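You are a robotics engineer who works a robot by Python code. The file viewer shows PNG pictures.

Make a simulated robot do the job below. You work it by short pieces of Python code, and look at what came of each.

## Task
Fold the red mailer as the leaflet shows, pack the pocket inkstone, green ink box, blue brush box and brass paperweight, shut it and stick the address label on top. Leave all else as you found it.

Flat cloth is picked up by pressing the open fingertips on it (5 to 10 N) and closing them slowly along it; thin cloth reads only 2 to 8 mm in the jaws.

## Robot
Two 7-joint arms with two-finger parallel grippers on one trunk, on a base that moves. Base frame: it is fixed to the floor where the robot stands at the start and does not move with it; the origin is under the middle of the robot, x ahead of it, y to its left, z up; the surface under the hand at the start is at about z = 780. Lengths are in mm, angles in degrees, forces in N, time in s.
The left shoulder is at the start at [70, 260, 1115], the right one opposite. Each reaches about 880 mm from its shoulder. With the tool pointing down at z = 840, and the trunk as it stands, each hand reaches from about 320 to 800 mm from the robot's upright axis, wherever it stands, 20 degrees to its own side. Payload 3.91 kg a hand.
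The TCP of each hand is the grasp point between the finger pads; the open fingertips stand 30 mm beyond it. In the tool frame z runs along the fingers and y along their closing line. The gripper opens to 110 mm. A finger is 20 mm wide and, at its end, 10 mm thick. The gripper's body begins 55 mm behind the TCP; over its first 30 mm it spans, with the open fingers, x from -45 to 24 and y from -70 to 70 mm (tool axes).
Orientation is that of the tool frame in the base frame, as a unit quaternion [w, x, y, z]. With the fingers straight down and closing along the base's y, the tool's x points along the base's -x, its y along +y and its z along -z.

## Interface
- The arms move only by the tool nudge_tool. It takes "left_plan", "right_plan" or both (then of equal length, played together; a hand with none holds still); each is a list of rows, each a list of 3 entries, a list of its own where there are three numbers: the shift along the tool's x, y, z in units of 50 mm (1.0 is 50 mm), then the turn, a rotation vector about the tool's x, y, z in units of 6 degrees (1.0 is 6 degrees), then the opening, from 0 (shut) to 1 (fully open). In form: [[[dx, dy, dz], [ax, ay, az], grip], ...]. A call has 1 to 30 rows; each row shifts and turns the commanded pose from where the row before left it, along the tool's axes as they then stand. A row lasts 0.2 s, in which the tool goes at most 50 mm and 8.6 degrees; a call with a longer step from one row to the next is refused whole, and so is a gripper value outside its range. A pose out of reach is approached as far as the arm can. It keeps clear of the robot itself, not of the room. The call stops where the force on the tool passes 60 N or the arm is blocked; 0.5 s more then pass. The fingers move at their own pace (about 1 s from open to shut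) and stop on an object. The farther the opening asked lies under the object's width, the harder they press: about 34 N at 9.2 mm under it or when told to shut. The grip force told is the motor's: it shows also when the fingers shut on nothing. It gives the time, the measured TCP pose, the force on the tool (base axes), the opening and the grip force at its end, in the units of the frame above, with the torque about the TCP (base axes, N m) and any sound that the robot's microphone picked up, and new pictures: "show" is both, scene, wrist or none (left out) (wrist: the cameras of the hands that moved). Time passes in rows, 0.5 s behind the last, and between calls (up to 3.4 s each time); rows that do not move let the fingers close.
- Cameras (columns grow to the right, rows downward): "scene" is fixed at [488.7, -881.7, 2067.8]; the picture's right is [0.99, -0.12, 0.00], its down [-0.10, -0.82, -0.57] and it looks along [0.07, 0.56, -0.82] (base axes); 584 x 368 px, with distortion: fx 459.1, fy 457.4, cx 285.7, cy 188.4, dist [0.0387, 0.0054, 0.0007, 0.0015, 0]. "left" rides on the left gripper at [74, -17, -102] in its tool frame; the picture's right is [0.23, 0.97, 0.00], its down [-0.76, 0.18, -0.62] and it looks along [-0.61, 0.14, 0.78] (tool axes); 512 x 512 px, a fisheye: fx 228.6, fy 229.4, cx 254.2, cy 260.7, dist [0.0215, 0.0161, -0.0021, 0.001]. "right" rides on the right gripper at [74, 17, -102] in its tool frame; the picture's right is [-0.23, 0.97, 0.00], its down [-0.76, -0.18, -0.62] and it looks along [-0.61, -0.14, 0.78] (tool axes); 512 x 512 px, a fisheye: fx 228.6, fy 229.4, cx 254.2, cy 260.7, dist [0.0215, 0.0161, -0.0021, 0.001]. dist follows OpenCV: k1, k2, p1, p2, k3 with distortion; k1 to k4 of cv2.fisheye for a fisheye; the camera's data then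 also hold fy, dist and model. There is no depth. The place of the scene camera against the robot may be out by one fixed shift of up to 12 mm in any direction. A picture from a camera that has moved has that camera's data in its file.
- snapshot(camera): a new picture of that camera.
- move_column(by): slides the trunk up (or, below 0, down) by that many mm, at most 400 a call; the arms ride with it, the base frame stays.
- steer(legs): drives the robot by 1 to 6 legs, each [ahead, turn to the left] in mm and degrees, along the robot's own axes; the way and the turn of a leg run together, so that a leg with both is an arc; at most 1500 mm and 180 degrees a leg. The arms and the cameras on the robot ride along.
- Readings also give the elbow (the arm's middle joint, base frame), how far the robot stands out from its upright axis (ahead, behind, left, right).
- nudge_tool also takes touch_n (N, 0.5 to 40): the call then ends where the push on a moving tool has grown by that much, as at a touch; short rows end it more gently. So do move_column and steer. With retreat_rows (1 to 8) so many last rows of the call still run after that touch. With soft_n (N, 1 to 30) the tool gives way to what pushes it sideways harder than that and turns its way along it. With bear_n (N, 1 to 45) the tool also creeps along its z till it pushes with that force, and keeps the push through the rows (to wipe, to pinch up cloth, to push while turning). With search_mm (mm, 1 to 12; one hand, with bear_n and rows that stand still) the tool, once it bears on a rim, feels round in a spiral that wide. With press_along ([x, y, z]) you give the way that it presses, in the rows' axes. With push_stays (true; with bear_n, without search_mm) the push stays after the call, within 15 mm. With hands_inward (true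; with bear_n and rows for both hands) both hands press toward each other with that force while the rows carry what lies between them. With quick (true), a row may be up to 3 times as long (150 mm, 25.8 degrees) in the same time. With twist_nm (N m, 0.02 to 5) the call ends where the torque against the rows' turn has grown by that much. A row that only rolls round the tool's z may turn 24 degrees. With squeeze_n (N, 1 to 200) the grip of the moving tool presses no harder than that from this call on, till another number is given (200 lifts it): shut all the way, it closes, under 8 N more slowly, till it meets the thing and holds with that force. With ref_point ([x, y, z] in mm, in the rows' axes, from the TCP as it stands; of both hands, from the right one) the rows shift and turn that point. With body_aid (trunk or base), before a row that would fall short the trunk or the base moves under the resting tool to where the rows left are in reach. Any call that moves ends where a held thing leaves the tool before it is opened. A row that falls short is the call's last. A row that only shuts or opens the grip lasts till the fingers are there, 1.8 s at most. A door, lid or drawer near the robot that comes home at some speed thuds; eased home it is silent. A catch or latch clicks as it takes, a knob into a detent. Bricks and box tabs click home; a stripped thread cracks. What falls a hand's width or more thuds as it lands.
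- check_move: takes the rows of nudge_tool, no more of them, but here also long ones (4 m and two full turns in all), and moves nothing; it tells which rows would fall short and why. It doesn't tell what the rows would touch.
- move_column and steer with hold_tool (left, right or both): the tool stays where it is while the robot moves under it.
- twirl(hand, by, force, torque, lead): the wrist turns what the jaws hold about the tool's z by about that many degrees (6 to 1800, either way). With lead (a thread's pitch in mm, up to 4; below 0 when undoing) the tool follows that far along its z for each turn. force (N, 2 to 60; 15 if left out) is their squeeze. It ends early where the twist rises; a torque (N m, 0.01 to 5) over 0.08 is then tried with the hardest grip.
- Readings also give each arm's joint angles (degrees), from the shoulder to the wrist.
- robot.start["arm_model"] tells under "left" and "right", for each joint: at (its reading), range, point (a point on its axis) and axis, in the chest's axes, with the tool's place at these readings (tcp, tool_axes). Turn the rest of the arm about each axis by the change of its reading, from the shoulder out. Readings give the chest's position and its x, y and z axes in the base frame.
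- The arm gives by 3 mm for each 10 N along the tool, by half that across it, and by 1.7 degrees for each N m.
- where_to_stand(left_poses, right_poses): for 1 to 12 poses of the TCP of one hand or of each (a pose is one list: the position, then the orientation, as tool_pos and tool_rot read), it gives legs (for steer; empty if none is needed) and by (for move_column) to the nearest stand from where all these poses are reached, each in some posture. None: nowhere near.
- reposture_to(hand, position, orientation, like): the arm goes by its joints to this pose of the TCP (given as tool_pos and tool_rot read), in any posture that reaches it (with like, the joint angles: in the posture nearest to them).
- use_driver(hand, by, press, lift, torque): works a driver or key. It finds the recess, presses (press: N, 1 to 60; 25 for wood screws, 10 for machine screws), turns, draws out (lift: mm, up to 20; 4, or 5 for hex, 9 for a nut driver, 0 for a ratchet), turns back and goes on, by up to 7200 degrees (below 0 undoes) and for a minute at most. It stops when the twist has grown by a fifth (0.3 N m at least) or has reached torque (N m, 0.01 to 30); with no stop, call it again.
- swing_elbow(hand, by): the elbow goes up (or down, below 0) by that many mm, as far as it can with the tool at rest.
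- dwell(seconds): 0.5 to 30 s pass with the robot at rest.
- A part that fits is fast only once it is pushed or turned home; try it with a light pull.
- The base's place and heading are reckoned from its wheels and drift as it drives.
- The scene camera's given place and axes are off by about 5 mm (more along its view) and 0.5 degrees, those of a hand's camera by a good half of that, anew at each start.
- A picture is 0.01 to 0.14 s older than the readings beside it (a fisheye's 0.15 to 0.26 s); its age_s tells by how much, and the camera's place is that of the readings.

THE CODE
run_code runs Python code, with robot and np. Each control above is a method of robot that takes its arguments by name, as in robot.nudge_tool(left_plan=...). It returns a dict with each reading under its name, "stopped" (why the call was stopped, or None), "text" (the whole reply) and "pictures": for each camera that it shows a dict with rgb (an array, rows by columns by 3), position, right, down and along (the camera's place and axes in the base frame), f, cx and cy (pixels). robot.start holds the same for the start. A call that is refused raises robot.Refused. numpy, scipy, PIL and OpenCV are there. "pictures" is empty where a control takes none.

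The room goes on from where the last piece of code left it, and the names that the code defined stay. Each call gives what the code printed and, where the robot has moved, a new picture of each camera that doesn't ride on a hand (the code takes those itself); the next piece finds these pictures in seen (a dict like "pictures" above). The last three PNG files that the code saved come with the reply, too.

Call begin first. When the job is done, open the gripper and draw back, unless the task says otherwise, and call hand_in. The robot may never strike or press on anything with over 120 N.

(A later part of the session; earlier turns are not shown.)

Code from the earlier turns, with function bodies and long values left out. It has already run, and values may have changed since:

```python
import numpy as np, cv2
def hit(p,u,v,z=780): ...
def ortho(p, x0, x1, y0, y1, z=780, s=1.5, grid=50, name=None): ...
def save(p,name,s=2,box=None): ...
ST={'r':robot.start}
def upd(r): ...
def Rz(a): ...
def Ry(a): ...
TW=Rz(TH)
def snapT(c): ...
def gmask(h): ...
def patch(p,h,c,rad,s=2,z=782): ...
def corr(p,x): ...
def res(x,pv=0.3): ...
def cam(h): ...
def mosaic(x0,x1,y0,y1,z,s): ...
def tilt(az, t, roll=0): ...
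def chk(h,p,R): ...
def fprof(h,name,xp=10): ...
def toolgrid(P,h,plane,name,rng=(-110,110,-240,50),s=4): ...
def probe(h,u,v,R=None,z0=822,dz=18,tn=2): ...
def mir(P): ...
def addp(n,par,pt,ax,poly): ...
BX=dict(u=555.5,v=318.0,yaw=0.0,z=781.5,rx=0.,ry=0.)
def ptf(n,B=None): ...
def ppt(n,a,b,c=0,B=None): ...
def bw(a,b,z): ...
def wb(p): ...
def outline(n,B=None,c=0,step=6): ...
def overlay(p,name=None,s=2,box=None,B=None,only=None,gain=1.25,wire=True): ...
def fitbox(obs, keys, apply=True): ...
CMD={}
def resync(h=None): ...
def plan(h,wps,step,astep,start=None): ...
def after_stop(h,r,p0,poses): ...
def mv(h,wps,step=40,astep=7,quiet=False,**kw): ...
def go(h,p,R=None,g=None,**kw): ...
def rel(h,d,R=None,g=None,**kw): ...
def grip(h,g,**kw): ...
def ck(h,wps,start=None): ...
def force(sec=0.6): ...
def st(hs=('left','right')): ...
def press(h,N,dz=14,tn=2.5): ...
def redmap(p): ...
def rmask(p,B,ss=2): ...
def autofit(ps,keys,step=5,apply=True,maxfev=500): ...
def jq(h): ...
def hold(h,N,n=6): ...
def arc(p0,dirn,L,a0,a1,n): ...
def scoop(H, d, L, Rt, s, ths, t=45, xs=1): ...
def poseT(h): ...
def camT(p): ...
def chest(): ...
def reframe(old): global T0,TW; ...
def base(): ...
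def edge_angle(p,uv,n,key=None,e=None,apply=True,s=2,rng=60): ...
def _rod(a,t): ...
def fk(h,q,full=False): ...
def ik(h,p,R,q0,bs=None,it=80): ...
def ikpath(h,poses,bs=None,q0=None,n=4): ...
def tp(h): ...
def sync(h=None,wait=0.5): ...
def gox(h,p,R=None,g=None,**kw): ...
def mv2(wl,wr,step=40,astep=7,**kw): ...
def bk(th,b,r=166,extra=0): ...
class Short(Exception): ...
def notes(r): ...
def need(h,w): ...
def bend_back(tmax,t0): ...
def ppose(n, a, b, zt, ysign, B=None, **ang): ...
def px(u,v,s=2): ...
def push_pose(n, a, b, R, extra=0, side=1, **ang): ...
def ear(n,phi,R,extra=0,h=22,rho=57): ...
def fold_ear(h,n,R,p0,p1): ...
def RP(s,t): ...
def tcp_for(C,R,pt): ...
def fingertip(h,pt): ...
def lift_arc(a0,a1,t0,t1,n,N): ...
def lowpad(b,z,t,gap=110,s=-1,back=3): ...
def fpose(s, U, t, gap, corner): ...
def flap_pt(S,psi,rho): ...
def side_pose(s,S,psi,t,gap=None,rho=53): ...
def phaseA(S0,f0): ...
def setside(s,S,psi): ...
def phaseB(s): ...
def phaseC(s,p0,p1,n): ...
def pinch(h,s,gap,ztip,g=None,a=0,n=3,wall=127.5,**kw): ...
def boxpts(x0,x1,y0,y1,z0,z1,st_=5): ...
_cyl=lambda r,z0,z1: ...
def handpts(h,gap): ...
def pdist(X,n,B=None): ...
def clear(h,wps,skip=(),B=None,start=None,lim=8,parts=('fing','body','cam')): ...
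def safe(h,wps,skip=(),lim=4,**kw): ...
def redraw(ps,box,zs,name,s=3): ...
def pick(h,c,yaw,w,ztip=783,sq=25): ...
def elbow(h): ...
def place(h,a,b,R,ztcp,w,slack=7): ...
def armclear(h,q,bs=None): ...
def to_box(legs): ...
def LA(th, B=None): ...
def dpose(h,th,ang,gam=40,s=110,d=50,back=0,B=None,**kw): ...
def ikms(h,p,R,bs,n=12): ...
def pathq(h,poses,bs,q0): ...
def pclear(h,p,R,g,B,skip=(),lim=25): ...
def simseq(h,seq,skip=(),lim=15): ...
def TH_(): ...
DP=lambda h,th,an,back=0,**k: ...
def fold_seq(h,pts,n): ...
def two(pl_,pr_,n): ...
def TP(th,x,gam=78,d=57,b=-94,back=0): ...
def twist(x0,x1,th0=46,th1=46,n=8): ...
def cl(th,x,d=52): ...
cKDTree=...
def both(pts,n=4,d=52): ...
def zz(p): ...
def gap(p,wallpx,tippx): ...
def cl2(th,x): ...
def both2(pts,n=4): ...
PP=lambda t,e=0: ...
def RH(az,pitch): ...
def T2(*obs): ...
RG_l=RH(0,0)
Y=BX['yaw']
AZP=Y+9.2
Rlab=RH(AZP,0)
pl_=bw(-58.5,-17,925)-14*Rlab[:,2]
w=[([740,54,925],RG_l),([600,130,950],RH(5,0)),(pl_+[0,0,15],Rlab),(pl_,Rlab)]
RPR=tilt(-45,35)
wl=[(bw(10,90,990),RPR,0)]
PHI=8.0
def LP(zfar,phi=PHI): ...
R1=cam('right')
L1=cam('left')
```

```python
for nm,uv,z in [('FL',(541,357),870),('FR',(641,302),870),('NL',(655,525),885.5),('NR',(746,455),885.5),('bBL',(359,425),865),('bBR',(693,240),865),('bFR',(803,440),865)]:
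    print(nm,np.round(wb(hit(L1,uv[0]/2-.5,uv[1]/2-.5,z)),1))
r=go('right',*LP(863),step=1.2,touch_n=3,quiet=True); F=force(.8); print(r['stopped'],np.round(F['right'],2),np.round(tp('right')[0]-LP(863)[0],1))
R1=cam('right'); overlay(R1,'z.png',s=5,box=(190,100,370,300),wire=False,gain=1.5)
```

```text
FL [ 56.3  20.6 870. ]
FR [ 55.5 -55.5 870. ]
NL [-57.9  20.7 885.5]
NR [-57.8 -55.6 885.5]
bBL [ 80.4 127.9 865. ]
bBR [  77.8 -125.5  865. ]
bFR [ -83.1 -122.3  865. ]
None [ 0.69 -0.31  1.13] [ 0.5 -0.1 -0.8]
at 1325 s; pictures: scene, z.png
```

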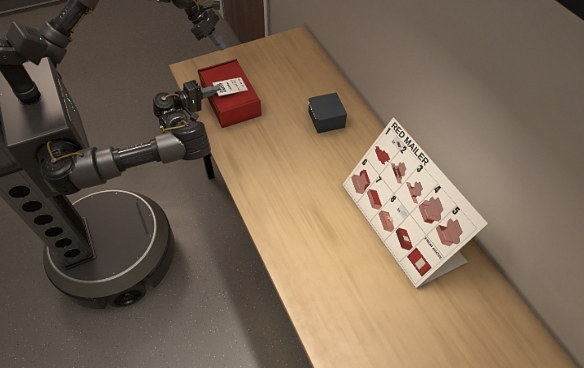

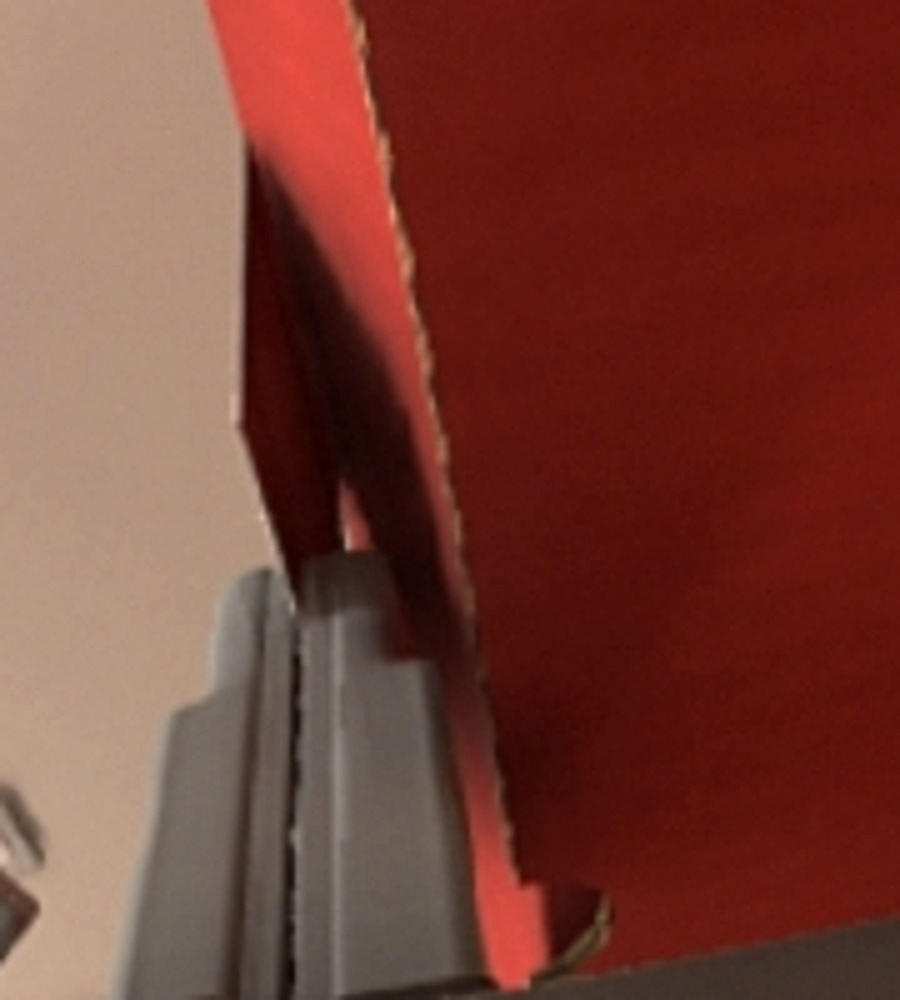

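```python
def LPR(a,b,e=0,R=None):
    R=RPR if R is None else R
    return push_pose('lid',160+(77.3-a),b,R,e,1)
print(np.round(wb(ppt('lid',160,0,-1.5)),1),np.round(wb(ppt('lid',315,0,-1.5)),1))
tg=LPR(51,-23)
HR=np.vstack(list(handpts('right',0).values()))@CMD['right'][1].T+CMD['right'][0]
for p in (tg,LPR(-45,-23)): HL=np.vstack(list(handpts('left',0).values()))@RPR.T+p; print(cKDTree(HL).query(HR)[0].min())
safe('left',[(tg+[0,0,45],RPR),(tg+[0,0,12],RPR)],lim=8,step=20); gox('left',tg+[0,0,10],RPR)
r=go('left',tg+[0,0,-5],RPR,step=1.2,touch_n=5,quiet=True); F=force(.7); print(r['stopped'],np.round(F['left'],1),np.round(F['right'],1),np.round(tp('left')[0]-tg,1))
L1=cam('left'); save(L1,'l.png'); R1=cam('right'); overlay(R1,'z.png',s=5,box=(170,100,370,300),wire=False,gain=1.5)
```

```text
[ 77.2   0.  864. ] [-77.8  -0.  862. ]
38.30379616919956
0.15693275954126337
stopped in row 11 (left hand): the force on the tool changed by as much as was asked; the commanded pose now lies on the row's line, as far along as the tool got [0.5 0.4 0.8] [-0.6 -0.5  0.8] [ 0.3 -2.   2.5]
at 1332 s; pictures: scene, l.png, z.png
```

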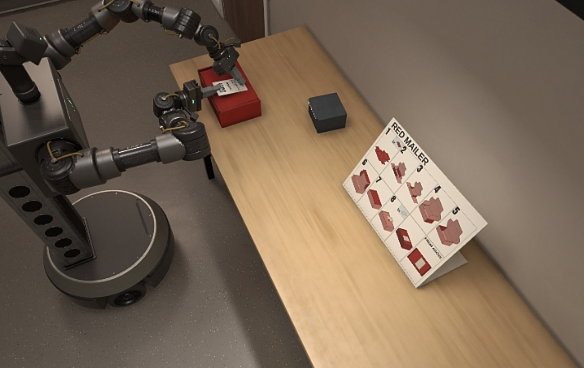

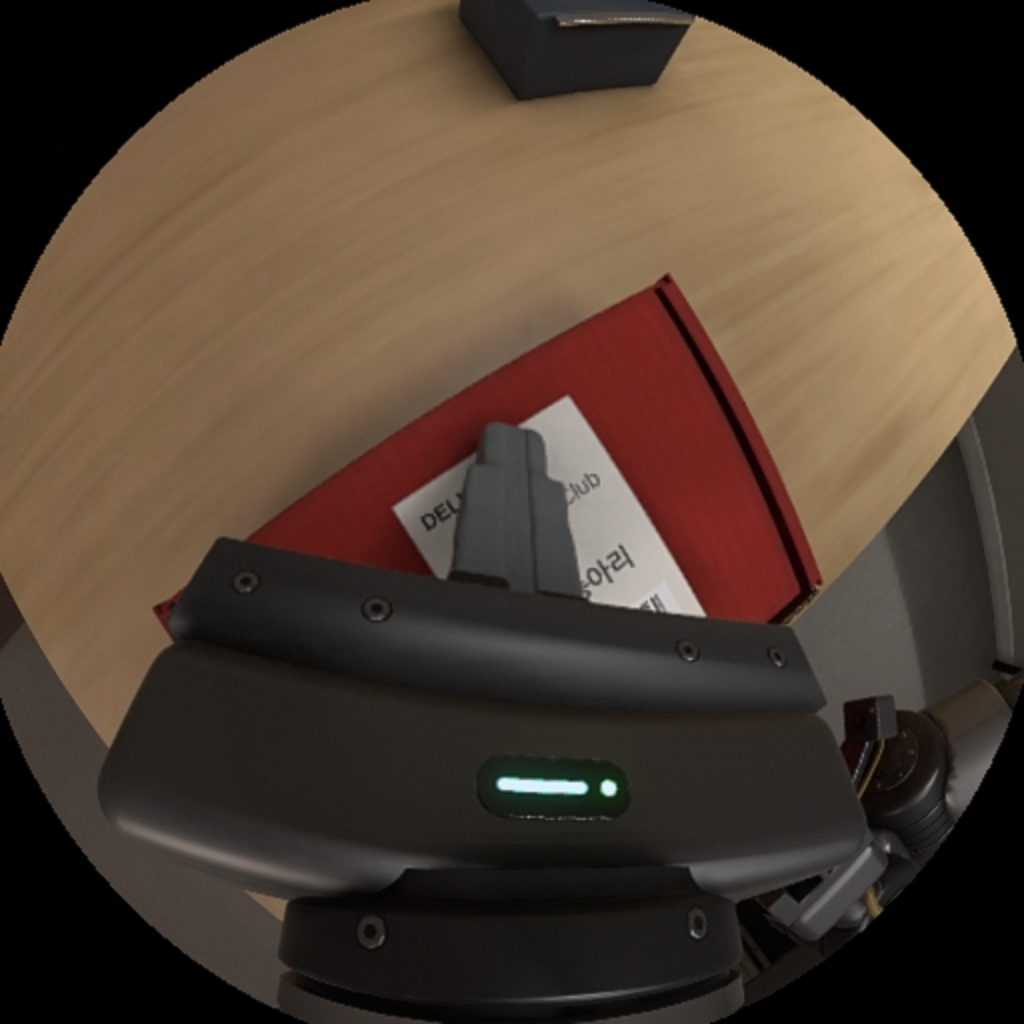

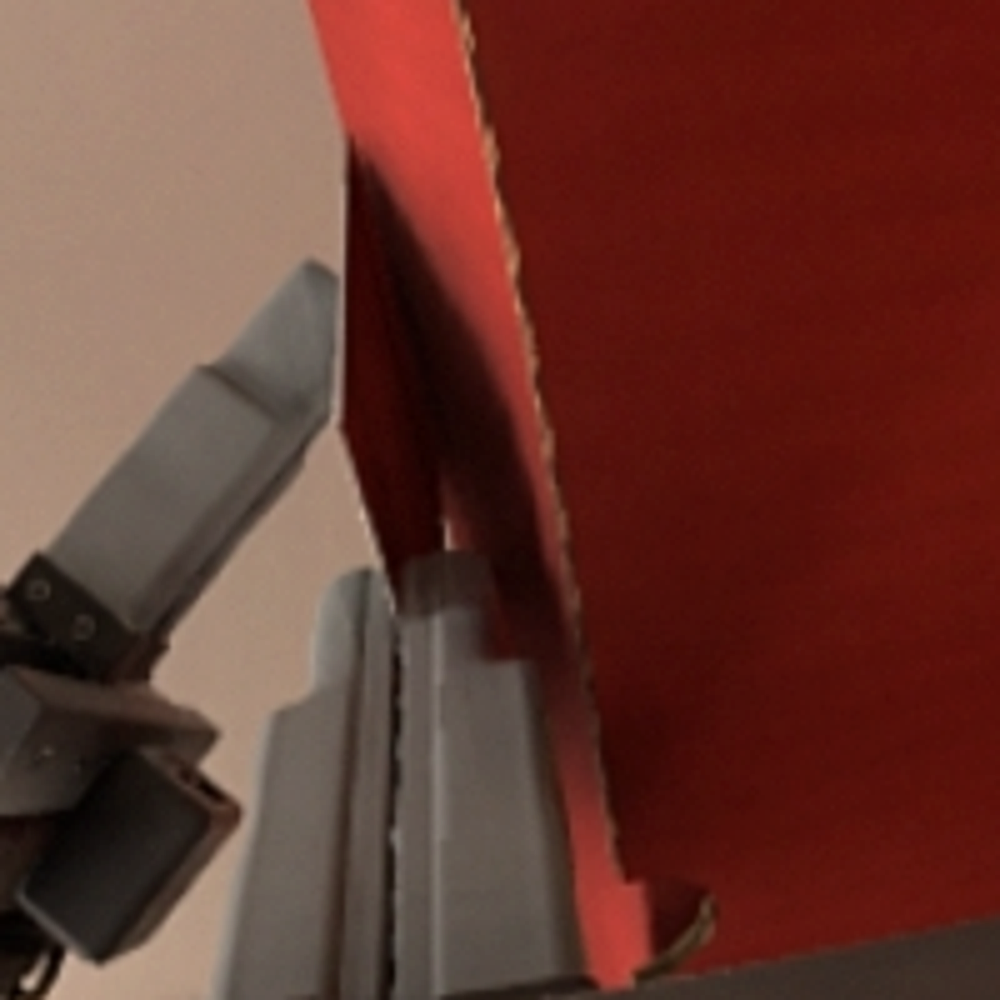

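```python
rel('left',[0,0,-1.8],step=0.6); F=force(.7); print(np.round(F['left'],1),np.round(F['right'],1))
p0,R0_=CMD['right']
mv('right',[(p0+[0,0,1.0],R0_,0.045,4)]); F=force(.7); print(np.round(F['left'],1),np.round(F['right'],1),ST['r']['right_finger_gap'])
bk=-np.array([np.cos(np.radians(AZP)),np.sin(np.radians(AZP)),0])
r=rel('right',bk*10,step=1.5); F=force(.6); print(np.round(F['left'],1),np.round(F['right'],1))
R1=cam('right'); overlay(R1,'z0.png',s=5,box=(170,100,370,300),wire=False,gain=1.5)
r=rel('right',bk*18,step=2); F=force(.6); print(np.round(F['left'],1),np.round(F['right'],1))
L1=cam('left'); save(L1,'l.png'); R1=cam('right'); overlay(R1,'z.png',s=5,box=(170,100,370,300),wire=False,gain=1.5)
```

```text
[1.2 1.8 4.2] [-0.7 -0.8  0.7]
[0.6 1.3 3.8] [ 0.4 -0.3 -0.3] 4.1
[0.2 0.7 3.7] [-0.1 -0.3 -0.4]
[-0.4  0.1  0.6] [-0.2 -0.3 -0.1]
at 1341 s; pictures: scene, z0.png, l.png, z.png
```

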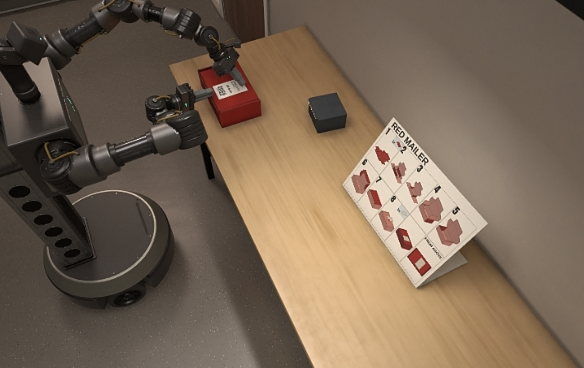

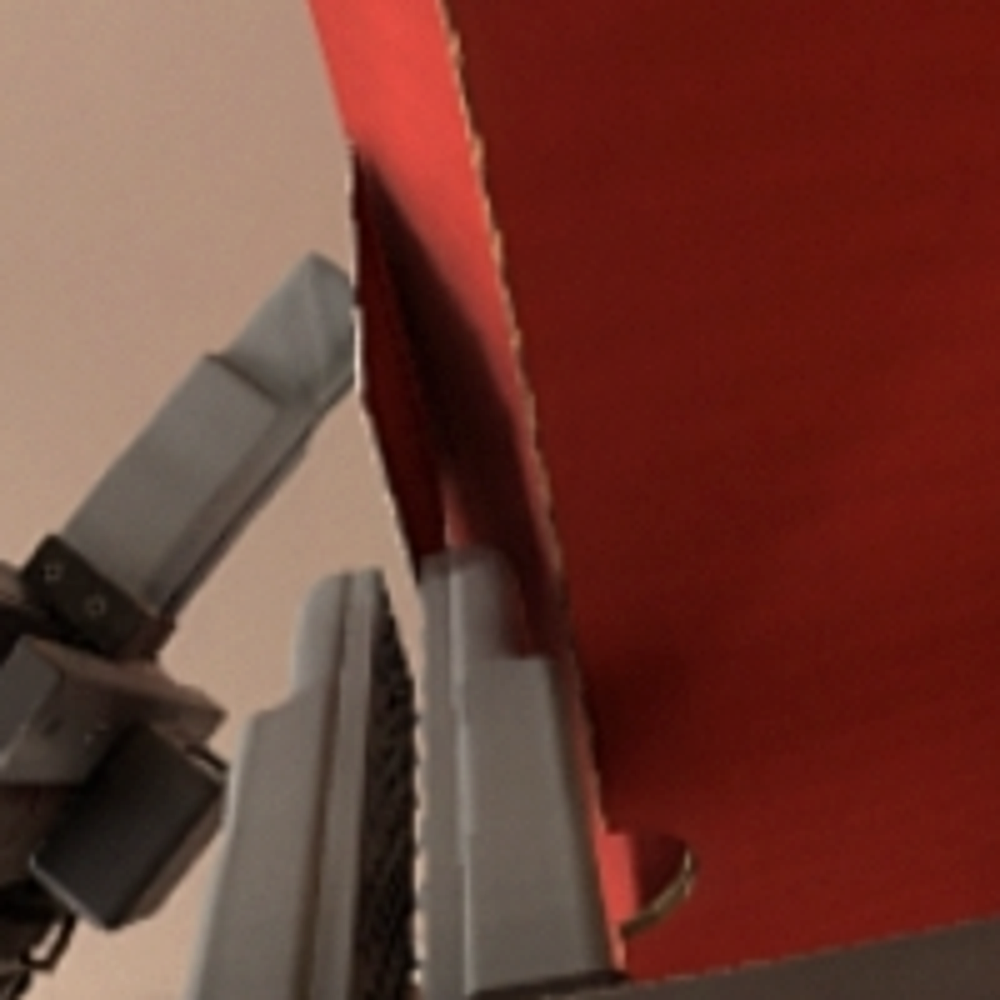

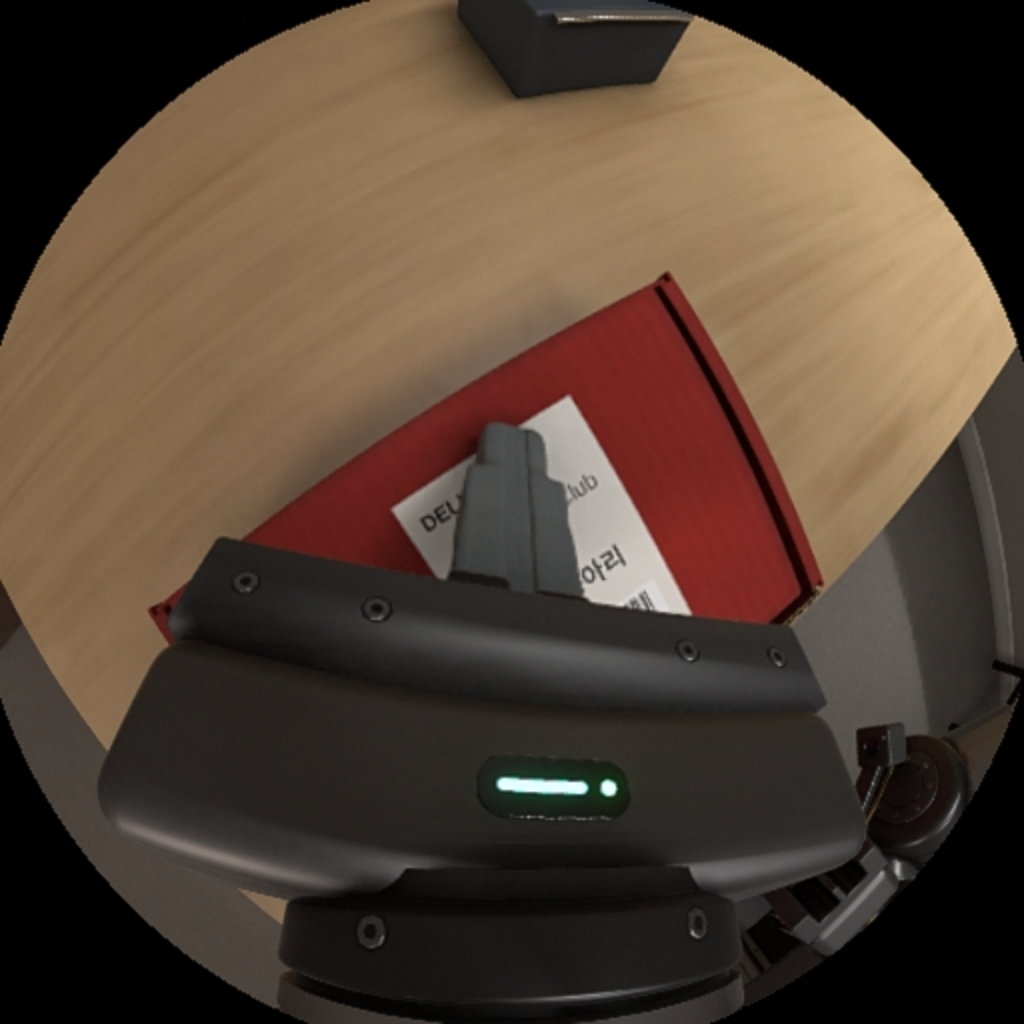

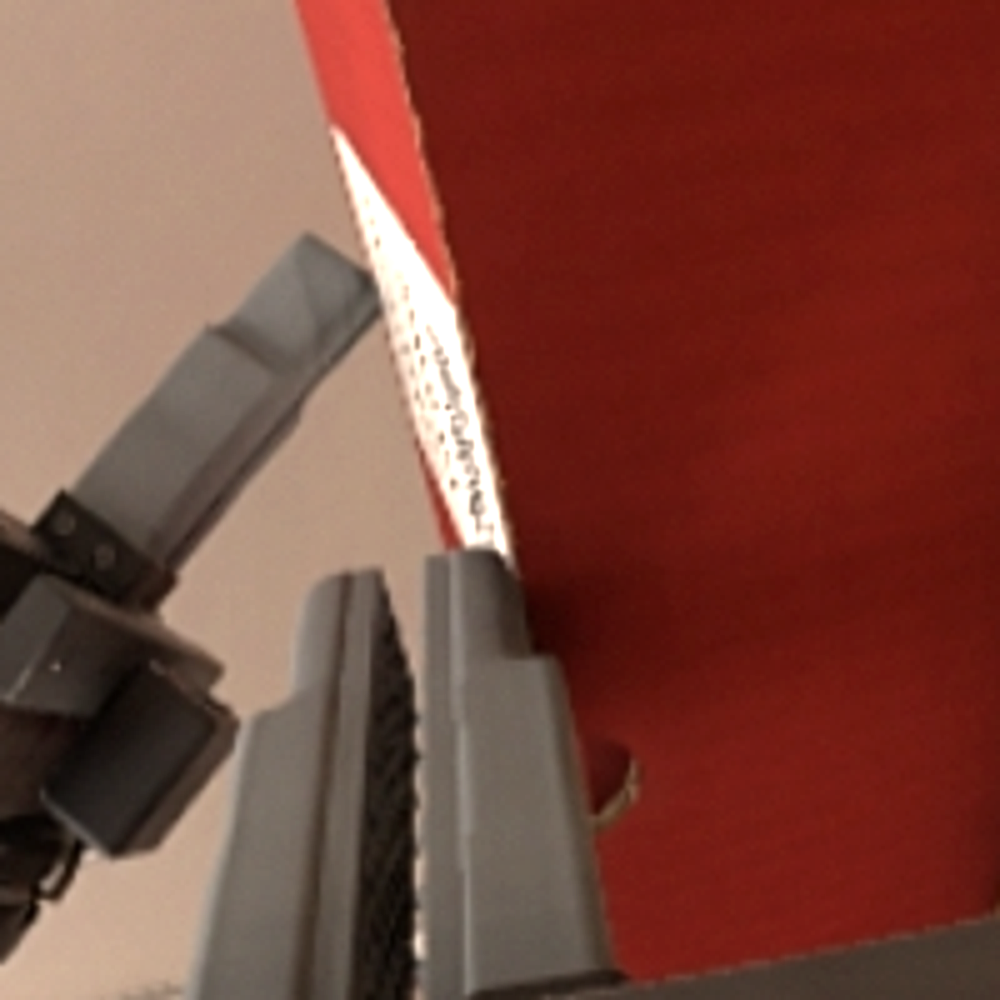

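```python
p0,R0_=CMD['right']
safe('right',[(p0+[0,-5,20],R0_),([450,140,935],RH(25,20)),([470,90,950],tilt(45,55),0.0)],lim=1,step=20); sync('right')
def pressat(a,b,N=10,R=None):
    R=RPR if R is None else R
    tg=LPR(a,b,0,R)
    go('left',tg+[0,0,9],R,step=12); go('left',tg+[0,0,0.5-N*0.38],R,step=2.0); F=force(1.0)
    q=tp('left')[0]; print((a,b),np.round(F['left'],1),np.round(q-tg,1)); go('left',tg+[0,0,9],R,step=4)
rel('left',[0,0,8],step=3); sync('left')
pressat(6,-23); 
L1=cam('left'); save(L1,'l.png'); R1=cam('right'); save(R1,'r.png')
```

```text
right hand would fall short: row 4, 5, 6, 7 (row 4: the arm would meet the robot's body; short by 8.0 mm and 13.0 degrees; another posture of the arm reaches the last pose; with body_aid the robot looks for a place from which the rows are in reach)
Traceback (most recent call last):
  File "code163", line 2, in <module>
    safe('right',[(p0+[0,-5,20],R0_),([450,140,935],RH(25,20)),([470,90,950],tilt(45,55),0.0)],lim=1,step=20); sync('right')
    ~~~~^^^^^^^^^^^^^^^^^^^^^^^^^^^^^^^^^^^^^^^^^^^^^^^^^^^^^^^^^^^^^^^^^^^^^^^^^^^^^^^^^^^^^^^^^^^^^^^^^^^^^
  File "code76", line 42, in safe
    need(h,wps); return mv(h,wps,**kw)
    ~~~~^^^^^^^
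  File "code41", line 11, in need
    if 'every row' not in t: print(t); raise Short()
                                       ^^^^^^^^^^^^^
Short
at 1341 s; pictures: scene
```

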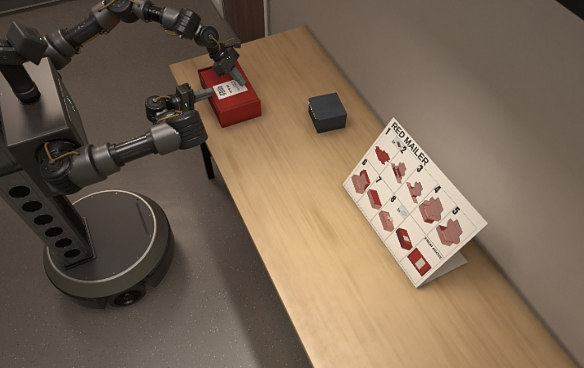

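```python
st(['right']); print(elbow('right'))
p0,R0_=CMD['right']
cands={'a':[(p0+[0,0,25],R0_),(p0+[25,-40,50],RH(25,15)),([510,130,950],RH(35,20)),([510,90,950],tilt(50,55),0.0)],
'b':[(p0+[0,0,25],RH(20,12)),(p0+[10,-30,50],RH(45,20)),([490,120,950],RH(55,25)),([490,90,950],tilt(55,55),0.0)],
'c':[(p0+[0,0,25],R0_),(p0+[30,-20,60],RH(8,25)),([520,120,960],RH(20,35)),([510,90,950],tilt(45,50),0.0)]}
HL=np.vstack(list(handpts('left',0).values()))@CMD['left'][1].T+CMD['left'][0]; KD=cKDTree(HL)
for k,w in cands.items():
    _,ps=plan('right',w,10,5); d=min(KD.query(np.vstack(list(handpts('right',5).values()))@R.T+p)[0].min() for p,R in ps)
    print(k,round(d),clear('right',w,lim=10),ck('right',w)[:160])
```

```text
right [453.9 266.4 879.1] err [-0.6 -0.8 -2.7] [-0.1 -0.5 -0.1] F [-0.2 -0.3 -0.1] gap 4.0 gf 0.1 J [ 101   10 -127  120   41  -97   -4]
[ 321.  -20. 1034.]
a 24 {('fing', 'F'): (9.7, 0), ('fing', 'lid'): (9.2, 0)} right hand would fall short: row 4, 5, 6, 7 (row 4: the arm would meet the robot's body; short by 7.0 mm and 17.0 degrees; another posture of the arm reaches th
b 29 {('fing', 'F'): (9.2, 0), ('fing', 'lid'): (8.8, 0), ('fing', 'tuck'): (9.6, 0)} right hand would fall short: row 4, 5, 6, 7, 8 (row 4: the arm would meet the robot's body; short by 101.0 mm and 9.0 degrees; another posture of the arm reache
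c 12 {('fing', 'F'): (9.7, 0), ('fing', 'lid'): (9.2, 0)} right hand would fall short: row 6, 7, 8 (row 6: joint 6, 7 at its end (1 is at the shoulder); short by 6.0 mm and 20.0 degrees; another posture of the arm reac
at 1341 s; pictures: scene
```

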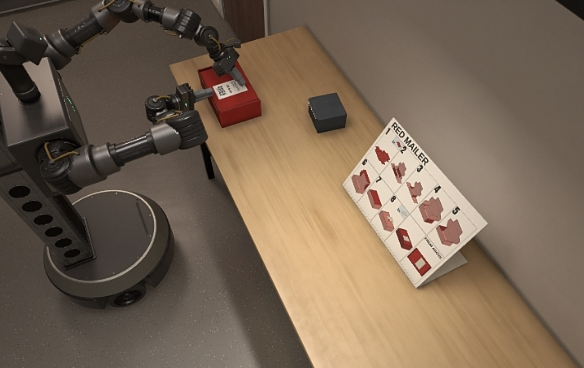

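```python
rel('left',[0,0,-3],step=1); F=force(1); print(np.round(F['left'],1))
rel('left',[0,0,15],step=3); safe('left',[(bw(10,90,990),RPR,0)],lim=8,step=25); sync('left')
L1=cam('left'); save(L1,'l.png')
w=[(p0+[0,0,25],R0_),([500,250,940],RH(8,3)),([600,130,950],RH(5,0)),([600,60,950],RH(10,10))]
HL=np.vstack(list(handpts('left',0).values()))@CMD['left'][1].T+CMD['left'][0]; KD=cKDTree(HL)
_,ps=plan('right',w,10,5); print(min(KD.query(np.vstack(list(handpts('right',5).values()))@R.T+p)[0].min() for p,R in ps))
safe('right',w,lim=4,step=20); sync('right'); st(); print(elbow('right'))
```

```text
[-0.4 -1.1  5.4]
103.3441784903217
  left [566.8 377.2 989. ] err [ 0.4 -1.3  0. ] [-0.1  0.   0. ] F [ 0.2  0.2 -0. ] gap 0.0 gf 2.6 J [ 125   17 -116   73  -48   27  -65]
  right [599.2  60.4 948.8] err [0.3 0.5 0.7] [ 0.  -0.   0.2] F [ 0.3 -0.1 -0. ] gap 4.0 gf 0.0 J [ 71  41 -56 105 -28 -52  -2]
[ 241. -209.  899.]
at 1350 s; pictures: scene, l.png
```

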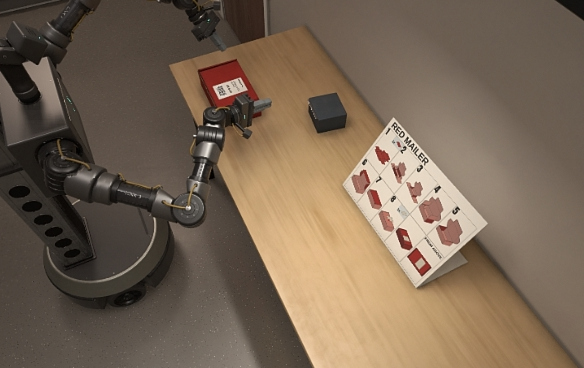

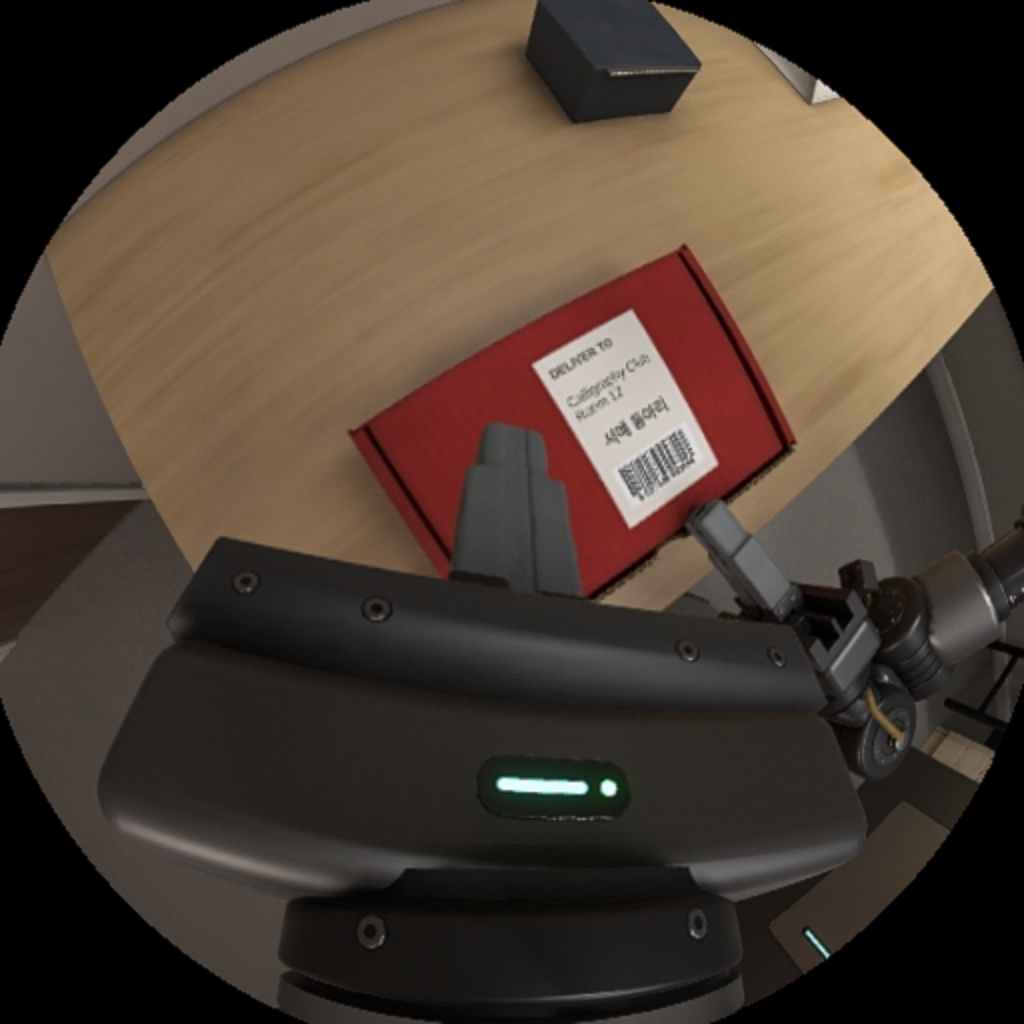

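```python
w=[([620,20,970],tilt(10,70),0),([520,0,1000],tilt(15,35),0),([400,0,1000],tilt(20,10),0)]
print(clear('right',w,lim=30),ck('right',w))
safe('right',w,lim=20,step=25); sync('right')
safe('left',[([450,400,1000],tilt(-60,10),0)],lim=20,step=25); sync('left'); st()
r=upd(robot.steer(legs=[[130,0]])); print(r['stopped'],base()); resync(); sync(); st()
L1=cam('left'); R1=cam('right'); OLD=(BX['u'],BX['v'],BX['yaw']); autofit([L1,R1],['u','v','yaw'],step=4); overlay(L1,'l.png'); overlay(R1,'r.png')
```

```text
{} every row is in reach
sync right [ 2.  -0.9  2.8]
sync left [-1.8 -0.5  3.1]
  left [ 448.   399.4 1002.2] err [-0.2 -0.2 -0.9] [ 0.1  0.  -0.1] F [-0.1 -0.3  0.2] gap 0.0 gf 2.1 J [ 138   11 -124   81  -62   48  -78]
  right [ 402.2    0.1 1002.9] err [0.3 1.  0.1] [0. 0. 0.] F [ 0.3 -0.2 -0.3] gap 0.0 gf 20.0 J [ 138   35 -112   97  -85   33  -51]
None [  9.4 278.3 981.1   0.2]
sync right [-1.5  2.1  3.1]
  left [ 580.2  398.2 1000.5] err [-0.3  0.3  0.2] [ 0.1  0.1 -0.2] F [-0.2 -0.1 -0.4] gap 0.0 gf 1.8 J [ 138   11 -124   81  -62   48  -78]
  right [ 533.7   -3.  1002.6] err [ 0.8 -1.5 -1.9] [-0.1  0.2 -0.1] F [-0.1 -0.1 -0. ] gap 0.0 gf 19.9 J [ 138   35 -112   97  -85   32  -51]
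fit {'u': 556.2, 'v': 292.2, 'yaw': -1.7} cost 1468 -> 1143
at 1360 s; pictures: scene, l.png, r.png
```

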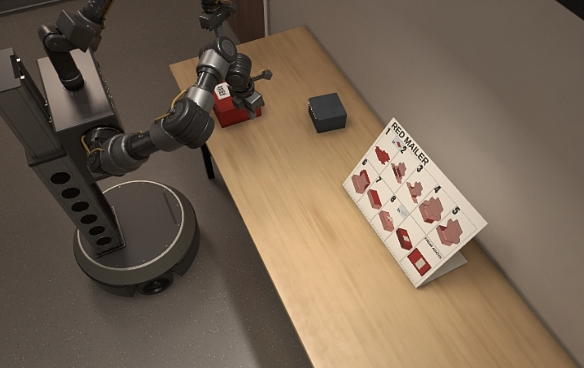

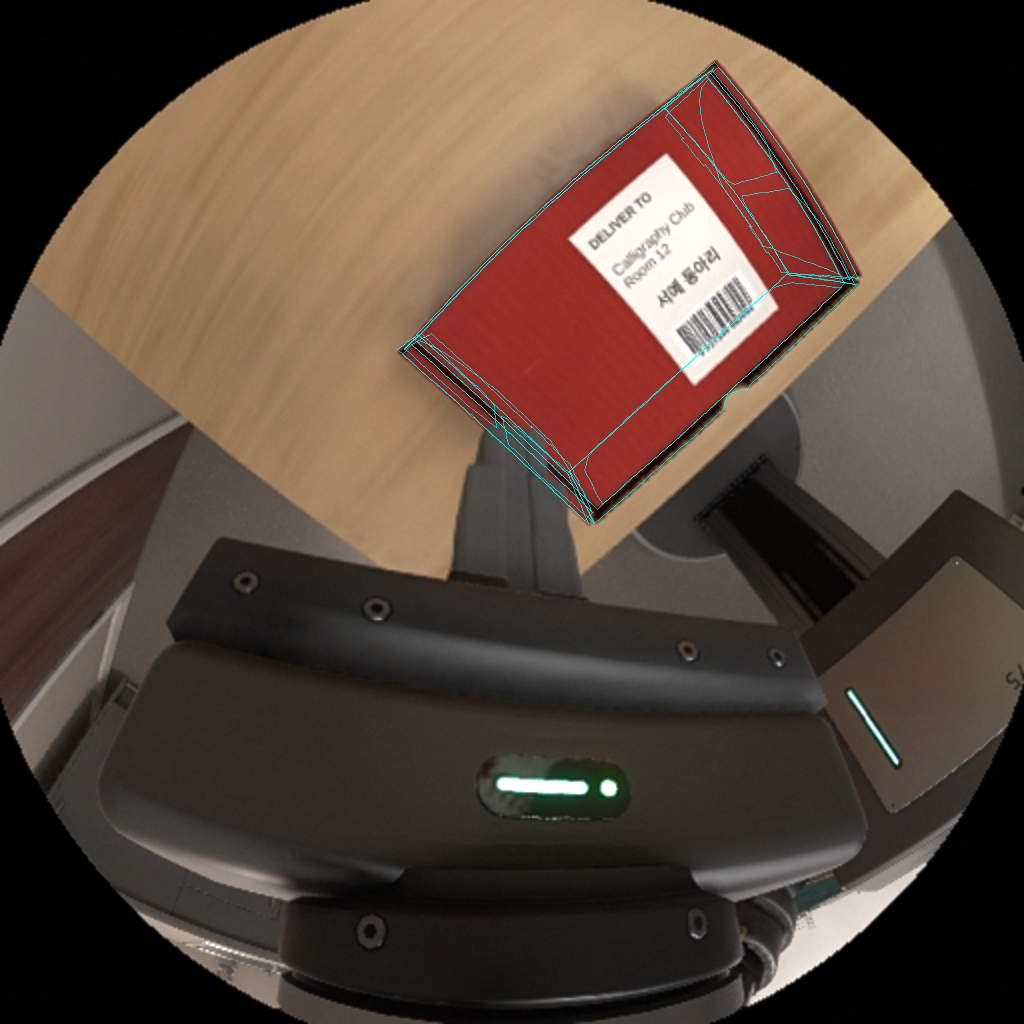

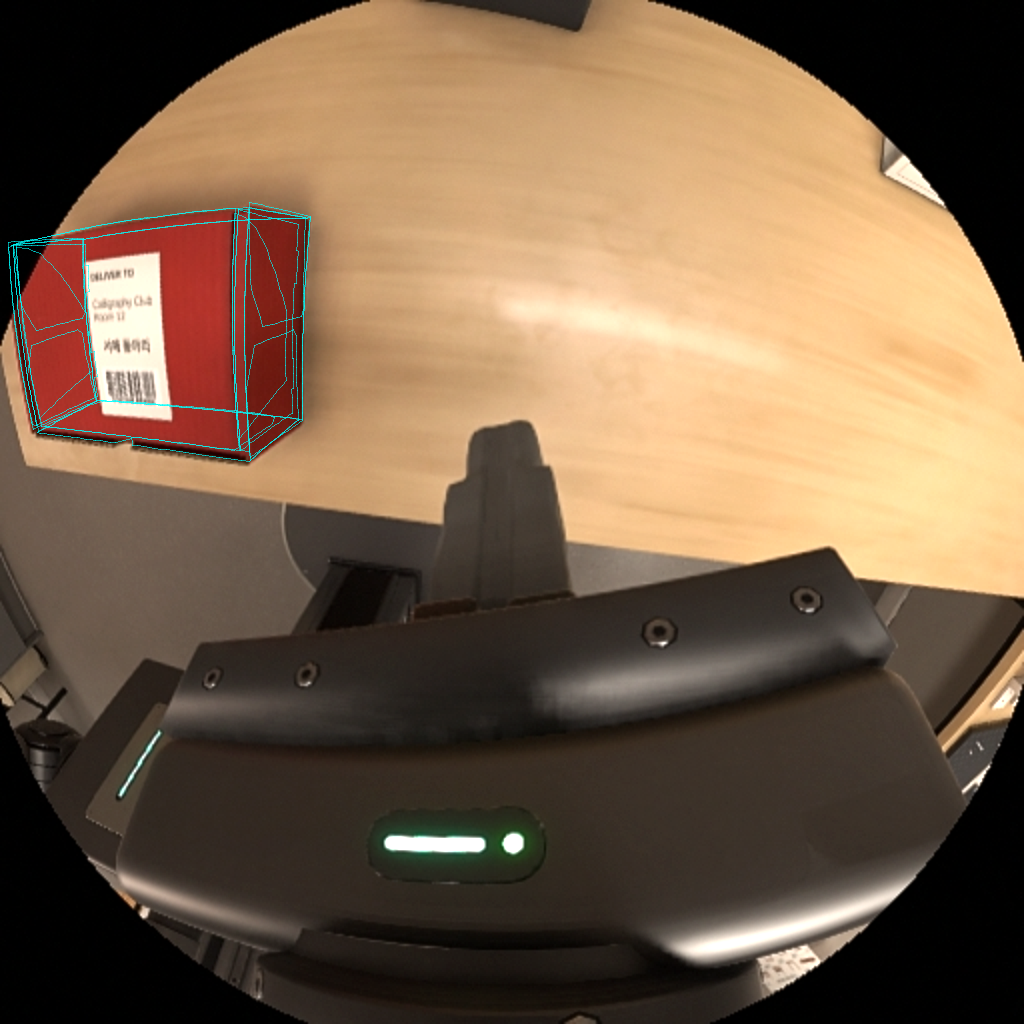

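```python
Y=BX['yaw']
CN=np.array([wb(hit(L1,u/2-.5,v/2-.5,863)) for u,v in [(569,237),(667,153),(778,307),(694,386)]]); print(np.round(CN,1)); ca,cb=CN.mean(0)[:2]
RV_=Rz(Y)@tilt(0,0)
def zl(a): return 863+a/77.5+30
pts=[(0,0),(22,0),(45,0),(-22,0),(-45,0),(-45,26),(-22,26),(0,26),(22,26),(45,26),(45,-26),(22,-26),(0,-26),(-22,-26),(-45,-26)]
need('left',[(bw(ca,cb,930),RV_)]+[(bw(ca+a,cb+b,zl(a)-5),RV_) for a,b in pts])
gox('left',bw(ca,cb,925),RV_,step=20)
def pressat(a,b,dz):
    go('left',bw(ca+a,cb+b,zl(a)+7),RV_,step=12); go('left',bw(ca+a,cb+b,zl(a)-dz),RV_,step=2.0); F=force(1.0)
    print((a,b),np.round(F['left'],1),np.round(wb(tp('left')[0])-[ca+a,cb+b,zl(a)],1)); go('left',bw(ca+a,cb+b,zl(a)+7),RV_,step=4); return F['left'][2]
f=pressat(0,0,3.5)
```

```text
[[ 56.2  15.8 863. ]
 [ 55.9 -60.2 863. ]
 [-56.2 -59.  863. ]
 [-57.3  16.9 863. ]]
(0, 0) [-0.5  0.2  3. ] [0.4 0.2 0.3]
at 1368 s; pictures: scene
```

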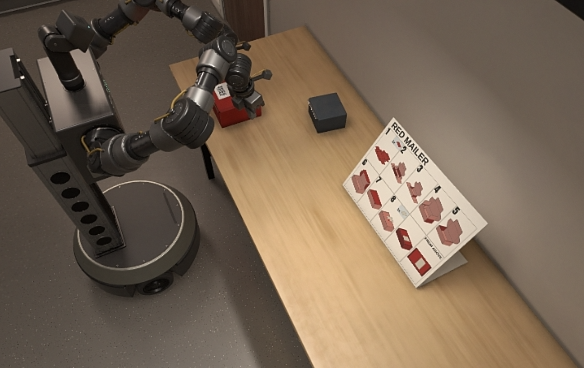

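```python
def pressat(a,b,N=10):
    go('left',bw(ca+a,cb+b,zl(a)+6),RV_,step=12); go('left',bw(ca+a,cb+b,zl(a)-1),RV_,step=3.5)
    r=upd(robot.nudge_tool(left_plan=[[[0,0,0],[0,0,0],0]]*6,bear_n=N)); notes(r)
    Fm=TW.T@np.array(r.get('left_mean force',r['left_wrist_force'])); q=wb(tp('left')[0])
    print((a,b),r['stopped'],np.round(Fm,1),np.round(q-[ca+a,cb+b,zl(a)],1))
    rel('left',[0,0,12],step=5); sync('left',wait=0.5)
pressat(0,0); pressat(22,0)
print(ST['r']['text'][:300])
```

```text
(0, 0) None [-0.2  0.3  8.4] [0.5 1.8 0.1]
sync left [ 0.8  0.9 -3.4]
(22, 0) None [-0.   0.7  8.8] [-0.7  1.   0.4]
sync left [ 0.6 -0.1 -3.1]
t: 1376.3
left_tool_pos: [455.4, 419.6, 899.1]
left_tool_rot: [0.0, 0.993, 0.122, -0.001]
left_wrist_force: [0.6, 0.6, 0.3]
left_mean force: [0.25, 0.07, -0.08]
left_moment: [-0.01, 0.0, -0.02]
left_finger_gap: 0.0
left_gripper_force: 2.2
left_joint angles: [125.0, -10.9, -122.0, 65.2, -69.4, 47.1,
at 1376 s; pictures: scene
```

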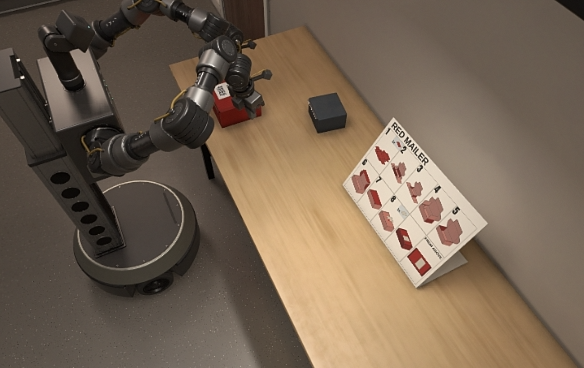

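```python
import io, contextlib
for a,b in pts[2:]+[(0,0)]:
    s=io.StringIO()
    with contextlib.redirect_stdout(s): pressat(a,b,11)
    print([l for l in s.getvalue().splitlines() if not l.startswith('sync')])
go('left',bw(-40,60,960),RV_,step=20); sync('left'); L2=cam('left'); save(L2,'l.png')
ortho(L2,450,660,150,440,z=863,s=3.5,grid=20,name='o.png')
```

```text
['(45, 0) None [-0.5  0.1  9.4] [-1.   1.5  0.9]']
['(-22, 0) None [0.3 0.5 9.1] [-0.  -0.1 -0.3]']
['(-45, 0) None [0.3 0.9 9.3] [-0.5  1.5 -0.1]']
['(-45, 26) None [ 1.9 -0.8  9.8] [-1.2  1.4 -0.5]']
['(-22, 26) None [0.1 1.4 9.2] [-1.   0.3 -0.8]']
['(0, 26) None [-0.6  0.9  9.6] [ 1.3  1.4 -0.4]']
['(22, 26) None [0.1 0.7 9.3] [ 0.7 -0.2 -0.2]']
['(45, 26) None [ 2.7  1.7 10.1] [-1.2  3.3  1.8]']
['(45, -26) None [-0.7 -0.8 10. ] [0.5 1.2 0. ]']
['(22, -26) None [-0.2  0.4  8.8] [ 0.9  1.9 -0.7]']
['(0, -26) None [-0.3  0.2  9.3] [ 0.   0.5 -0.3]']
['(-22, -26) None [ 2.1 -0.6  8.9] [ 0.7  1.5 -1.2]']
['(-45, -26) None [ 2.5 -0.7  9.9] [ 0.1 -1.1 -1.3]']
['(0, 0) None [ 0.4  0.1 10. ] [-1.  -2.3 -0.6]']
at 1443 s; pictures: scene, l.png, o.png
```

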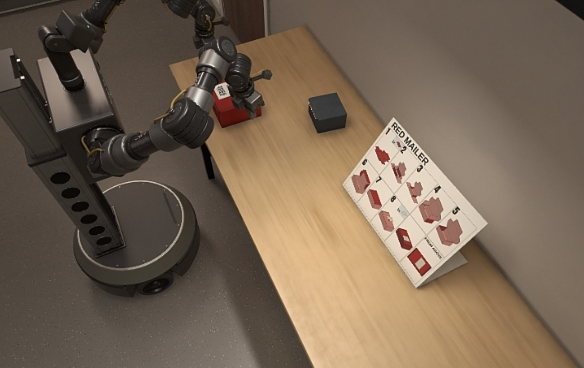

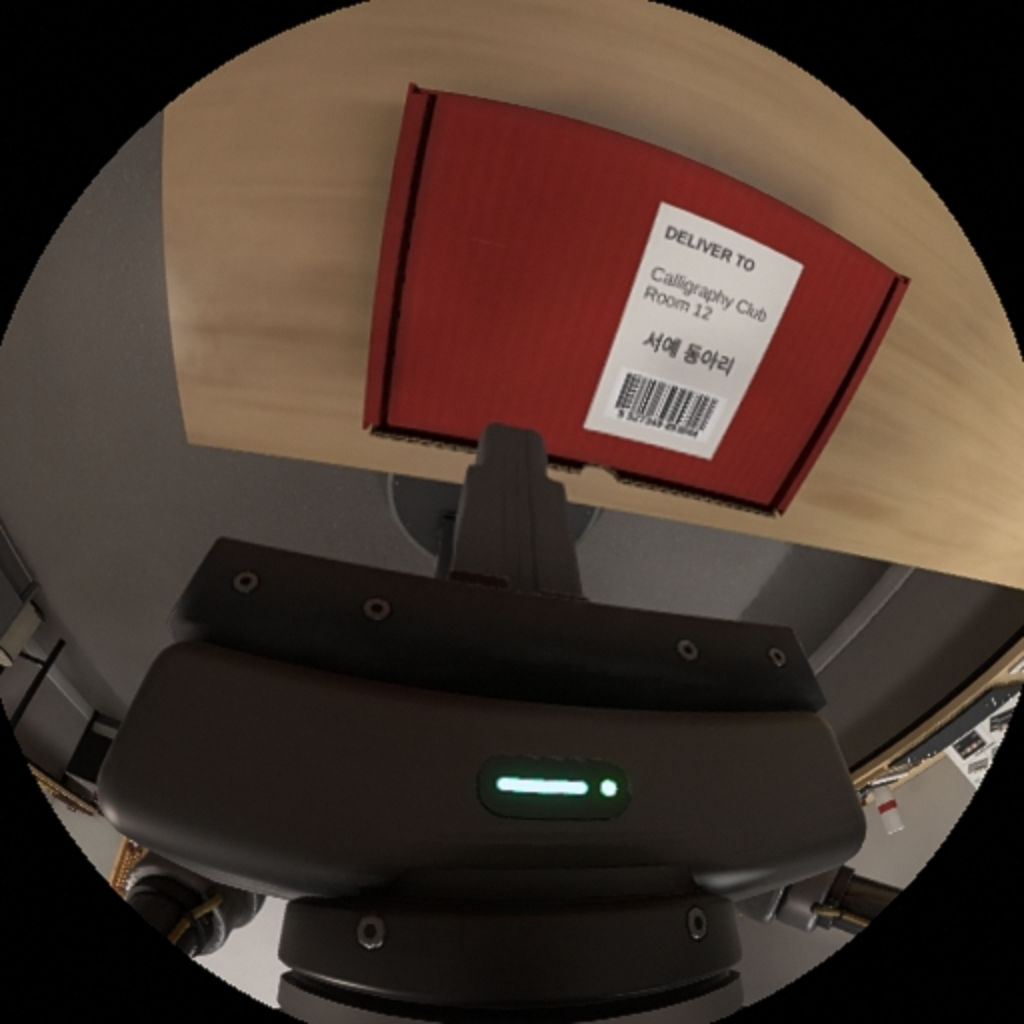

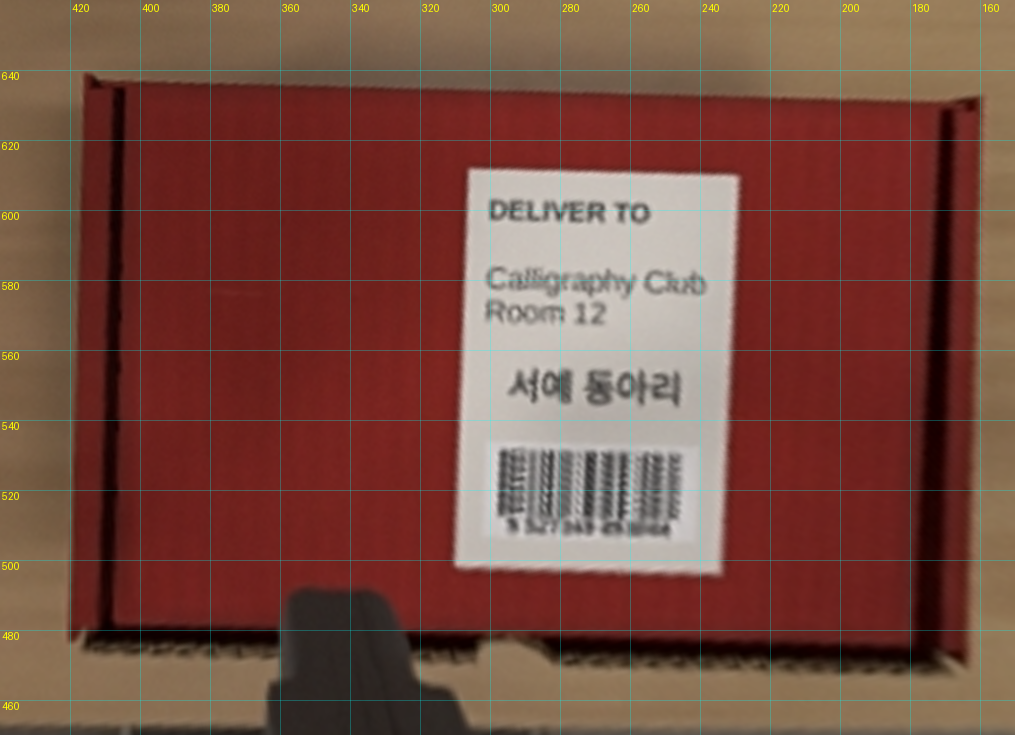

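```python
go('left',bw(ca+40,cb,zl(40)+20),RV_,step=20); sync('left'); go('left',bw(ca+40,cb,zl(40)-0.5),RV_,step=3.5)
d=CMD['left'][1].T@(bw(ca-40,cb,893)-bw(ca+40,cb,893))
rows=[[[0,0,0],[0,0,0],0]]*4+[[(d/16/50).tolist(),[0,0,0],0]]*8
r=upd(robot.nudge_tool(left_plan=rows,bear_n=6)); notes(r); print(r['stopped'],np.round(TW.T@np.array(r['left_wrist_force']),1))
r=upd(robot.nudge_tool(left_plan=[[(d/16/50).tolist(),[0,0,0],0]]*8,bear_n=6)); notes(r); print(r['stopped'],np.round(TW.T@np.array(r['left_wrist_force']),1))
resync('left'); rel('left',[0,0,15],step=4); sync('left')
go('left',bw(-40,60,960),RV_,step=20); sync('left'); L3=cam('left')
ortho(L3,450,660,150,440,z=863,s=3.5,grid=20,name='o.png')
```

```text
sync left [ 2.9 -3.  -2.3]
None [3.  0.5 5.1]
None [3.  0.3 2.5]
at 1456 s; pictures: scene, o.png
```

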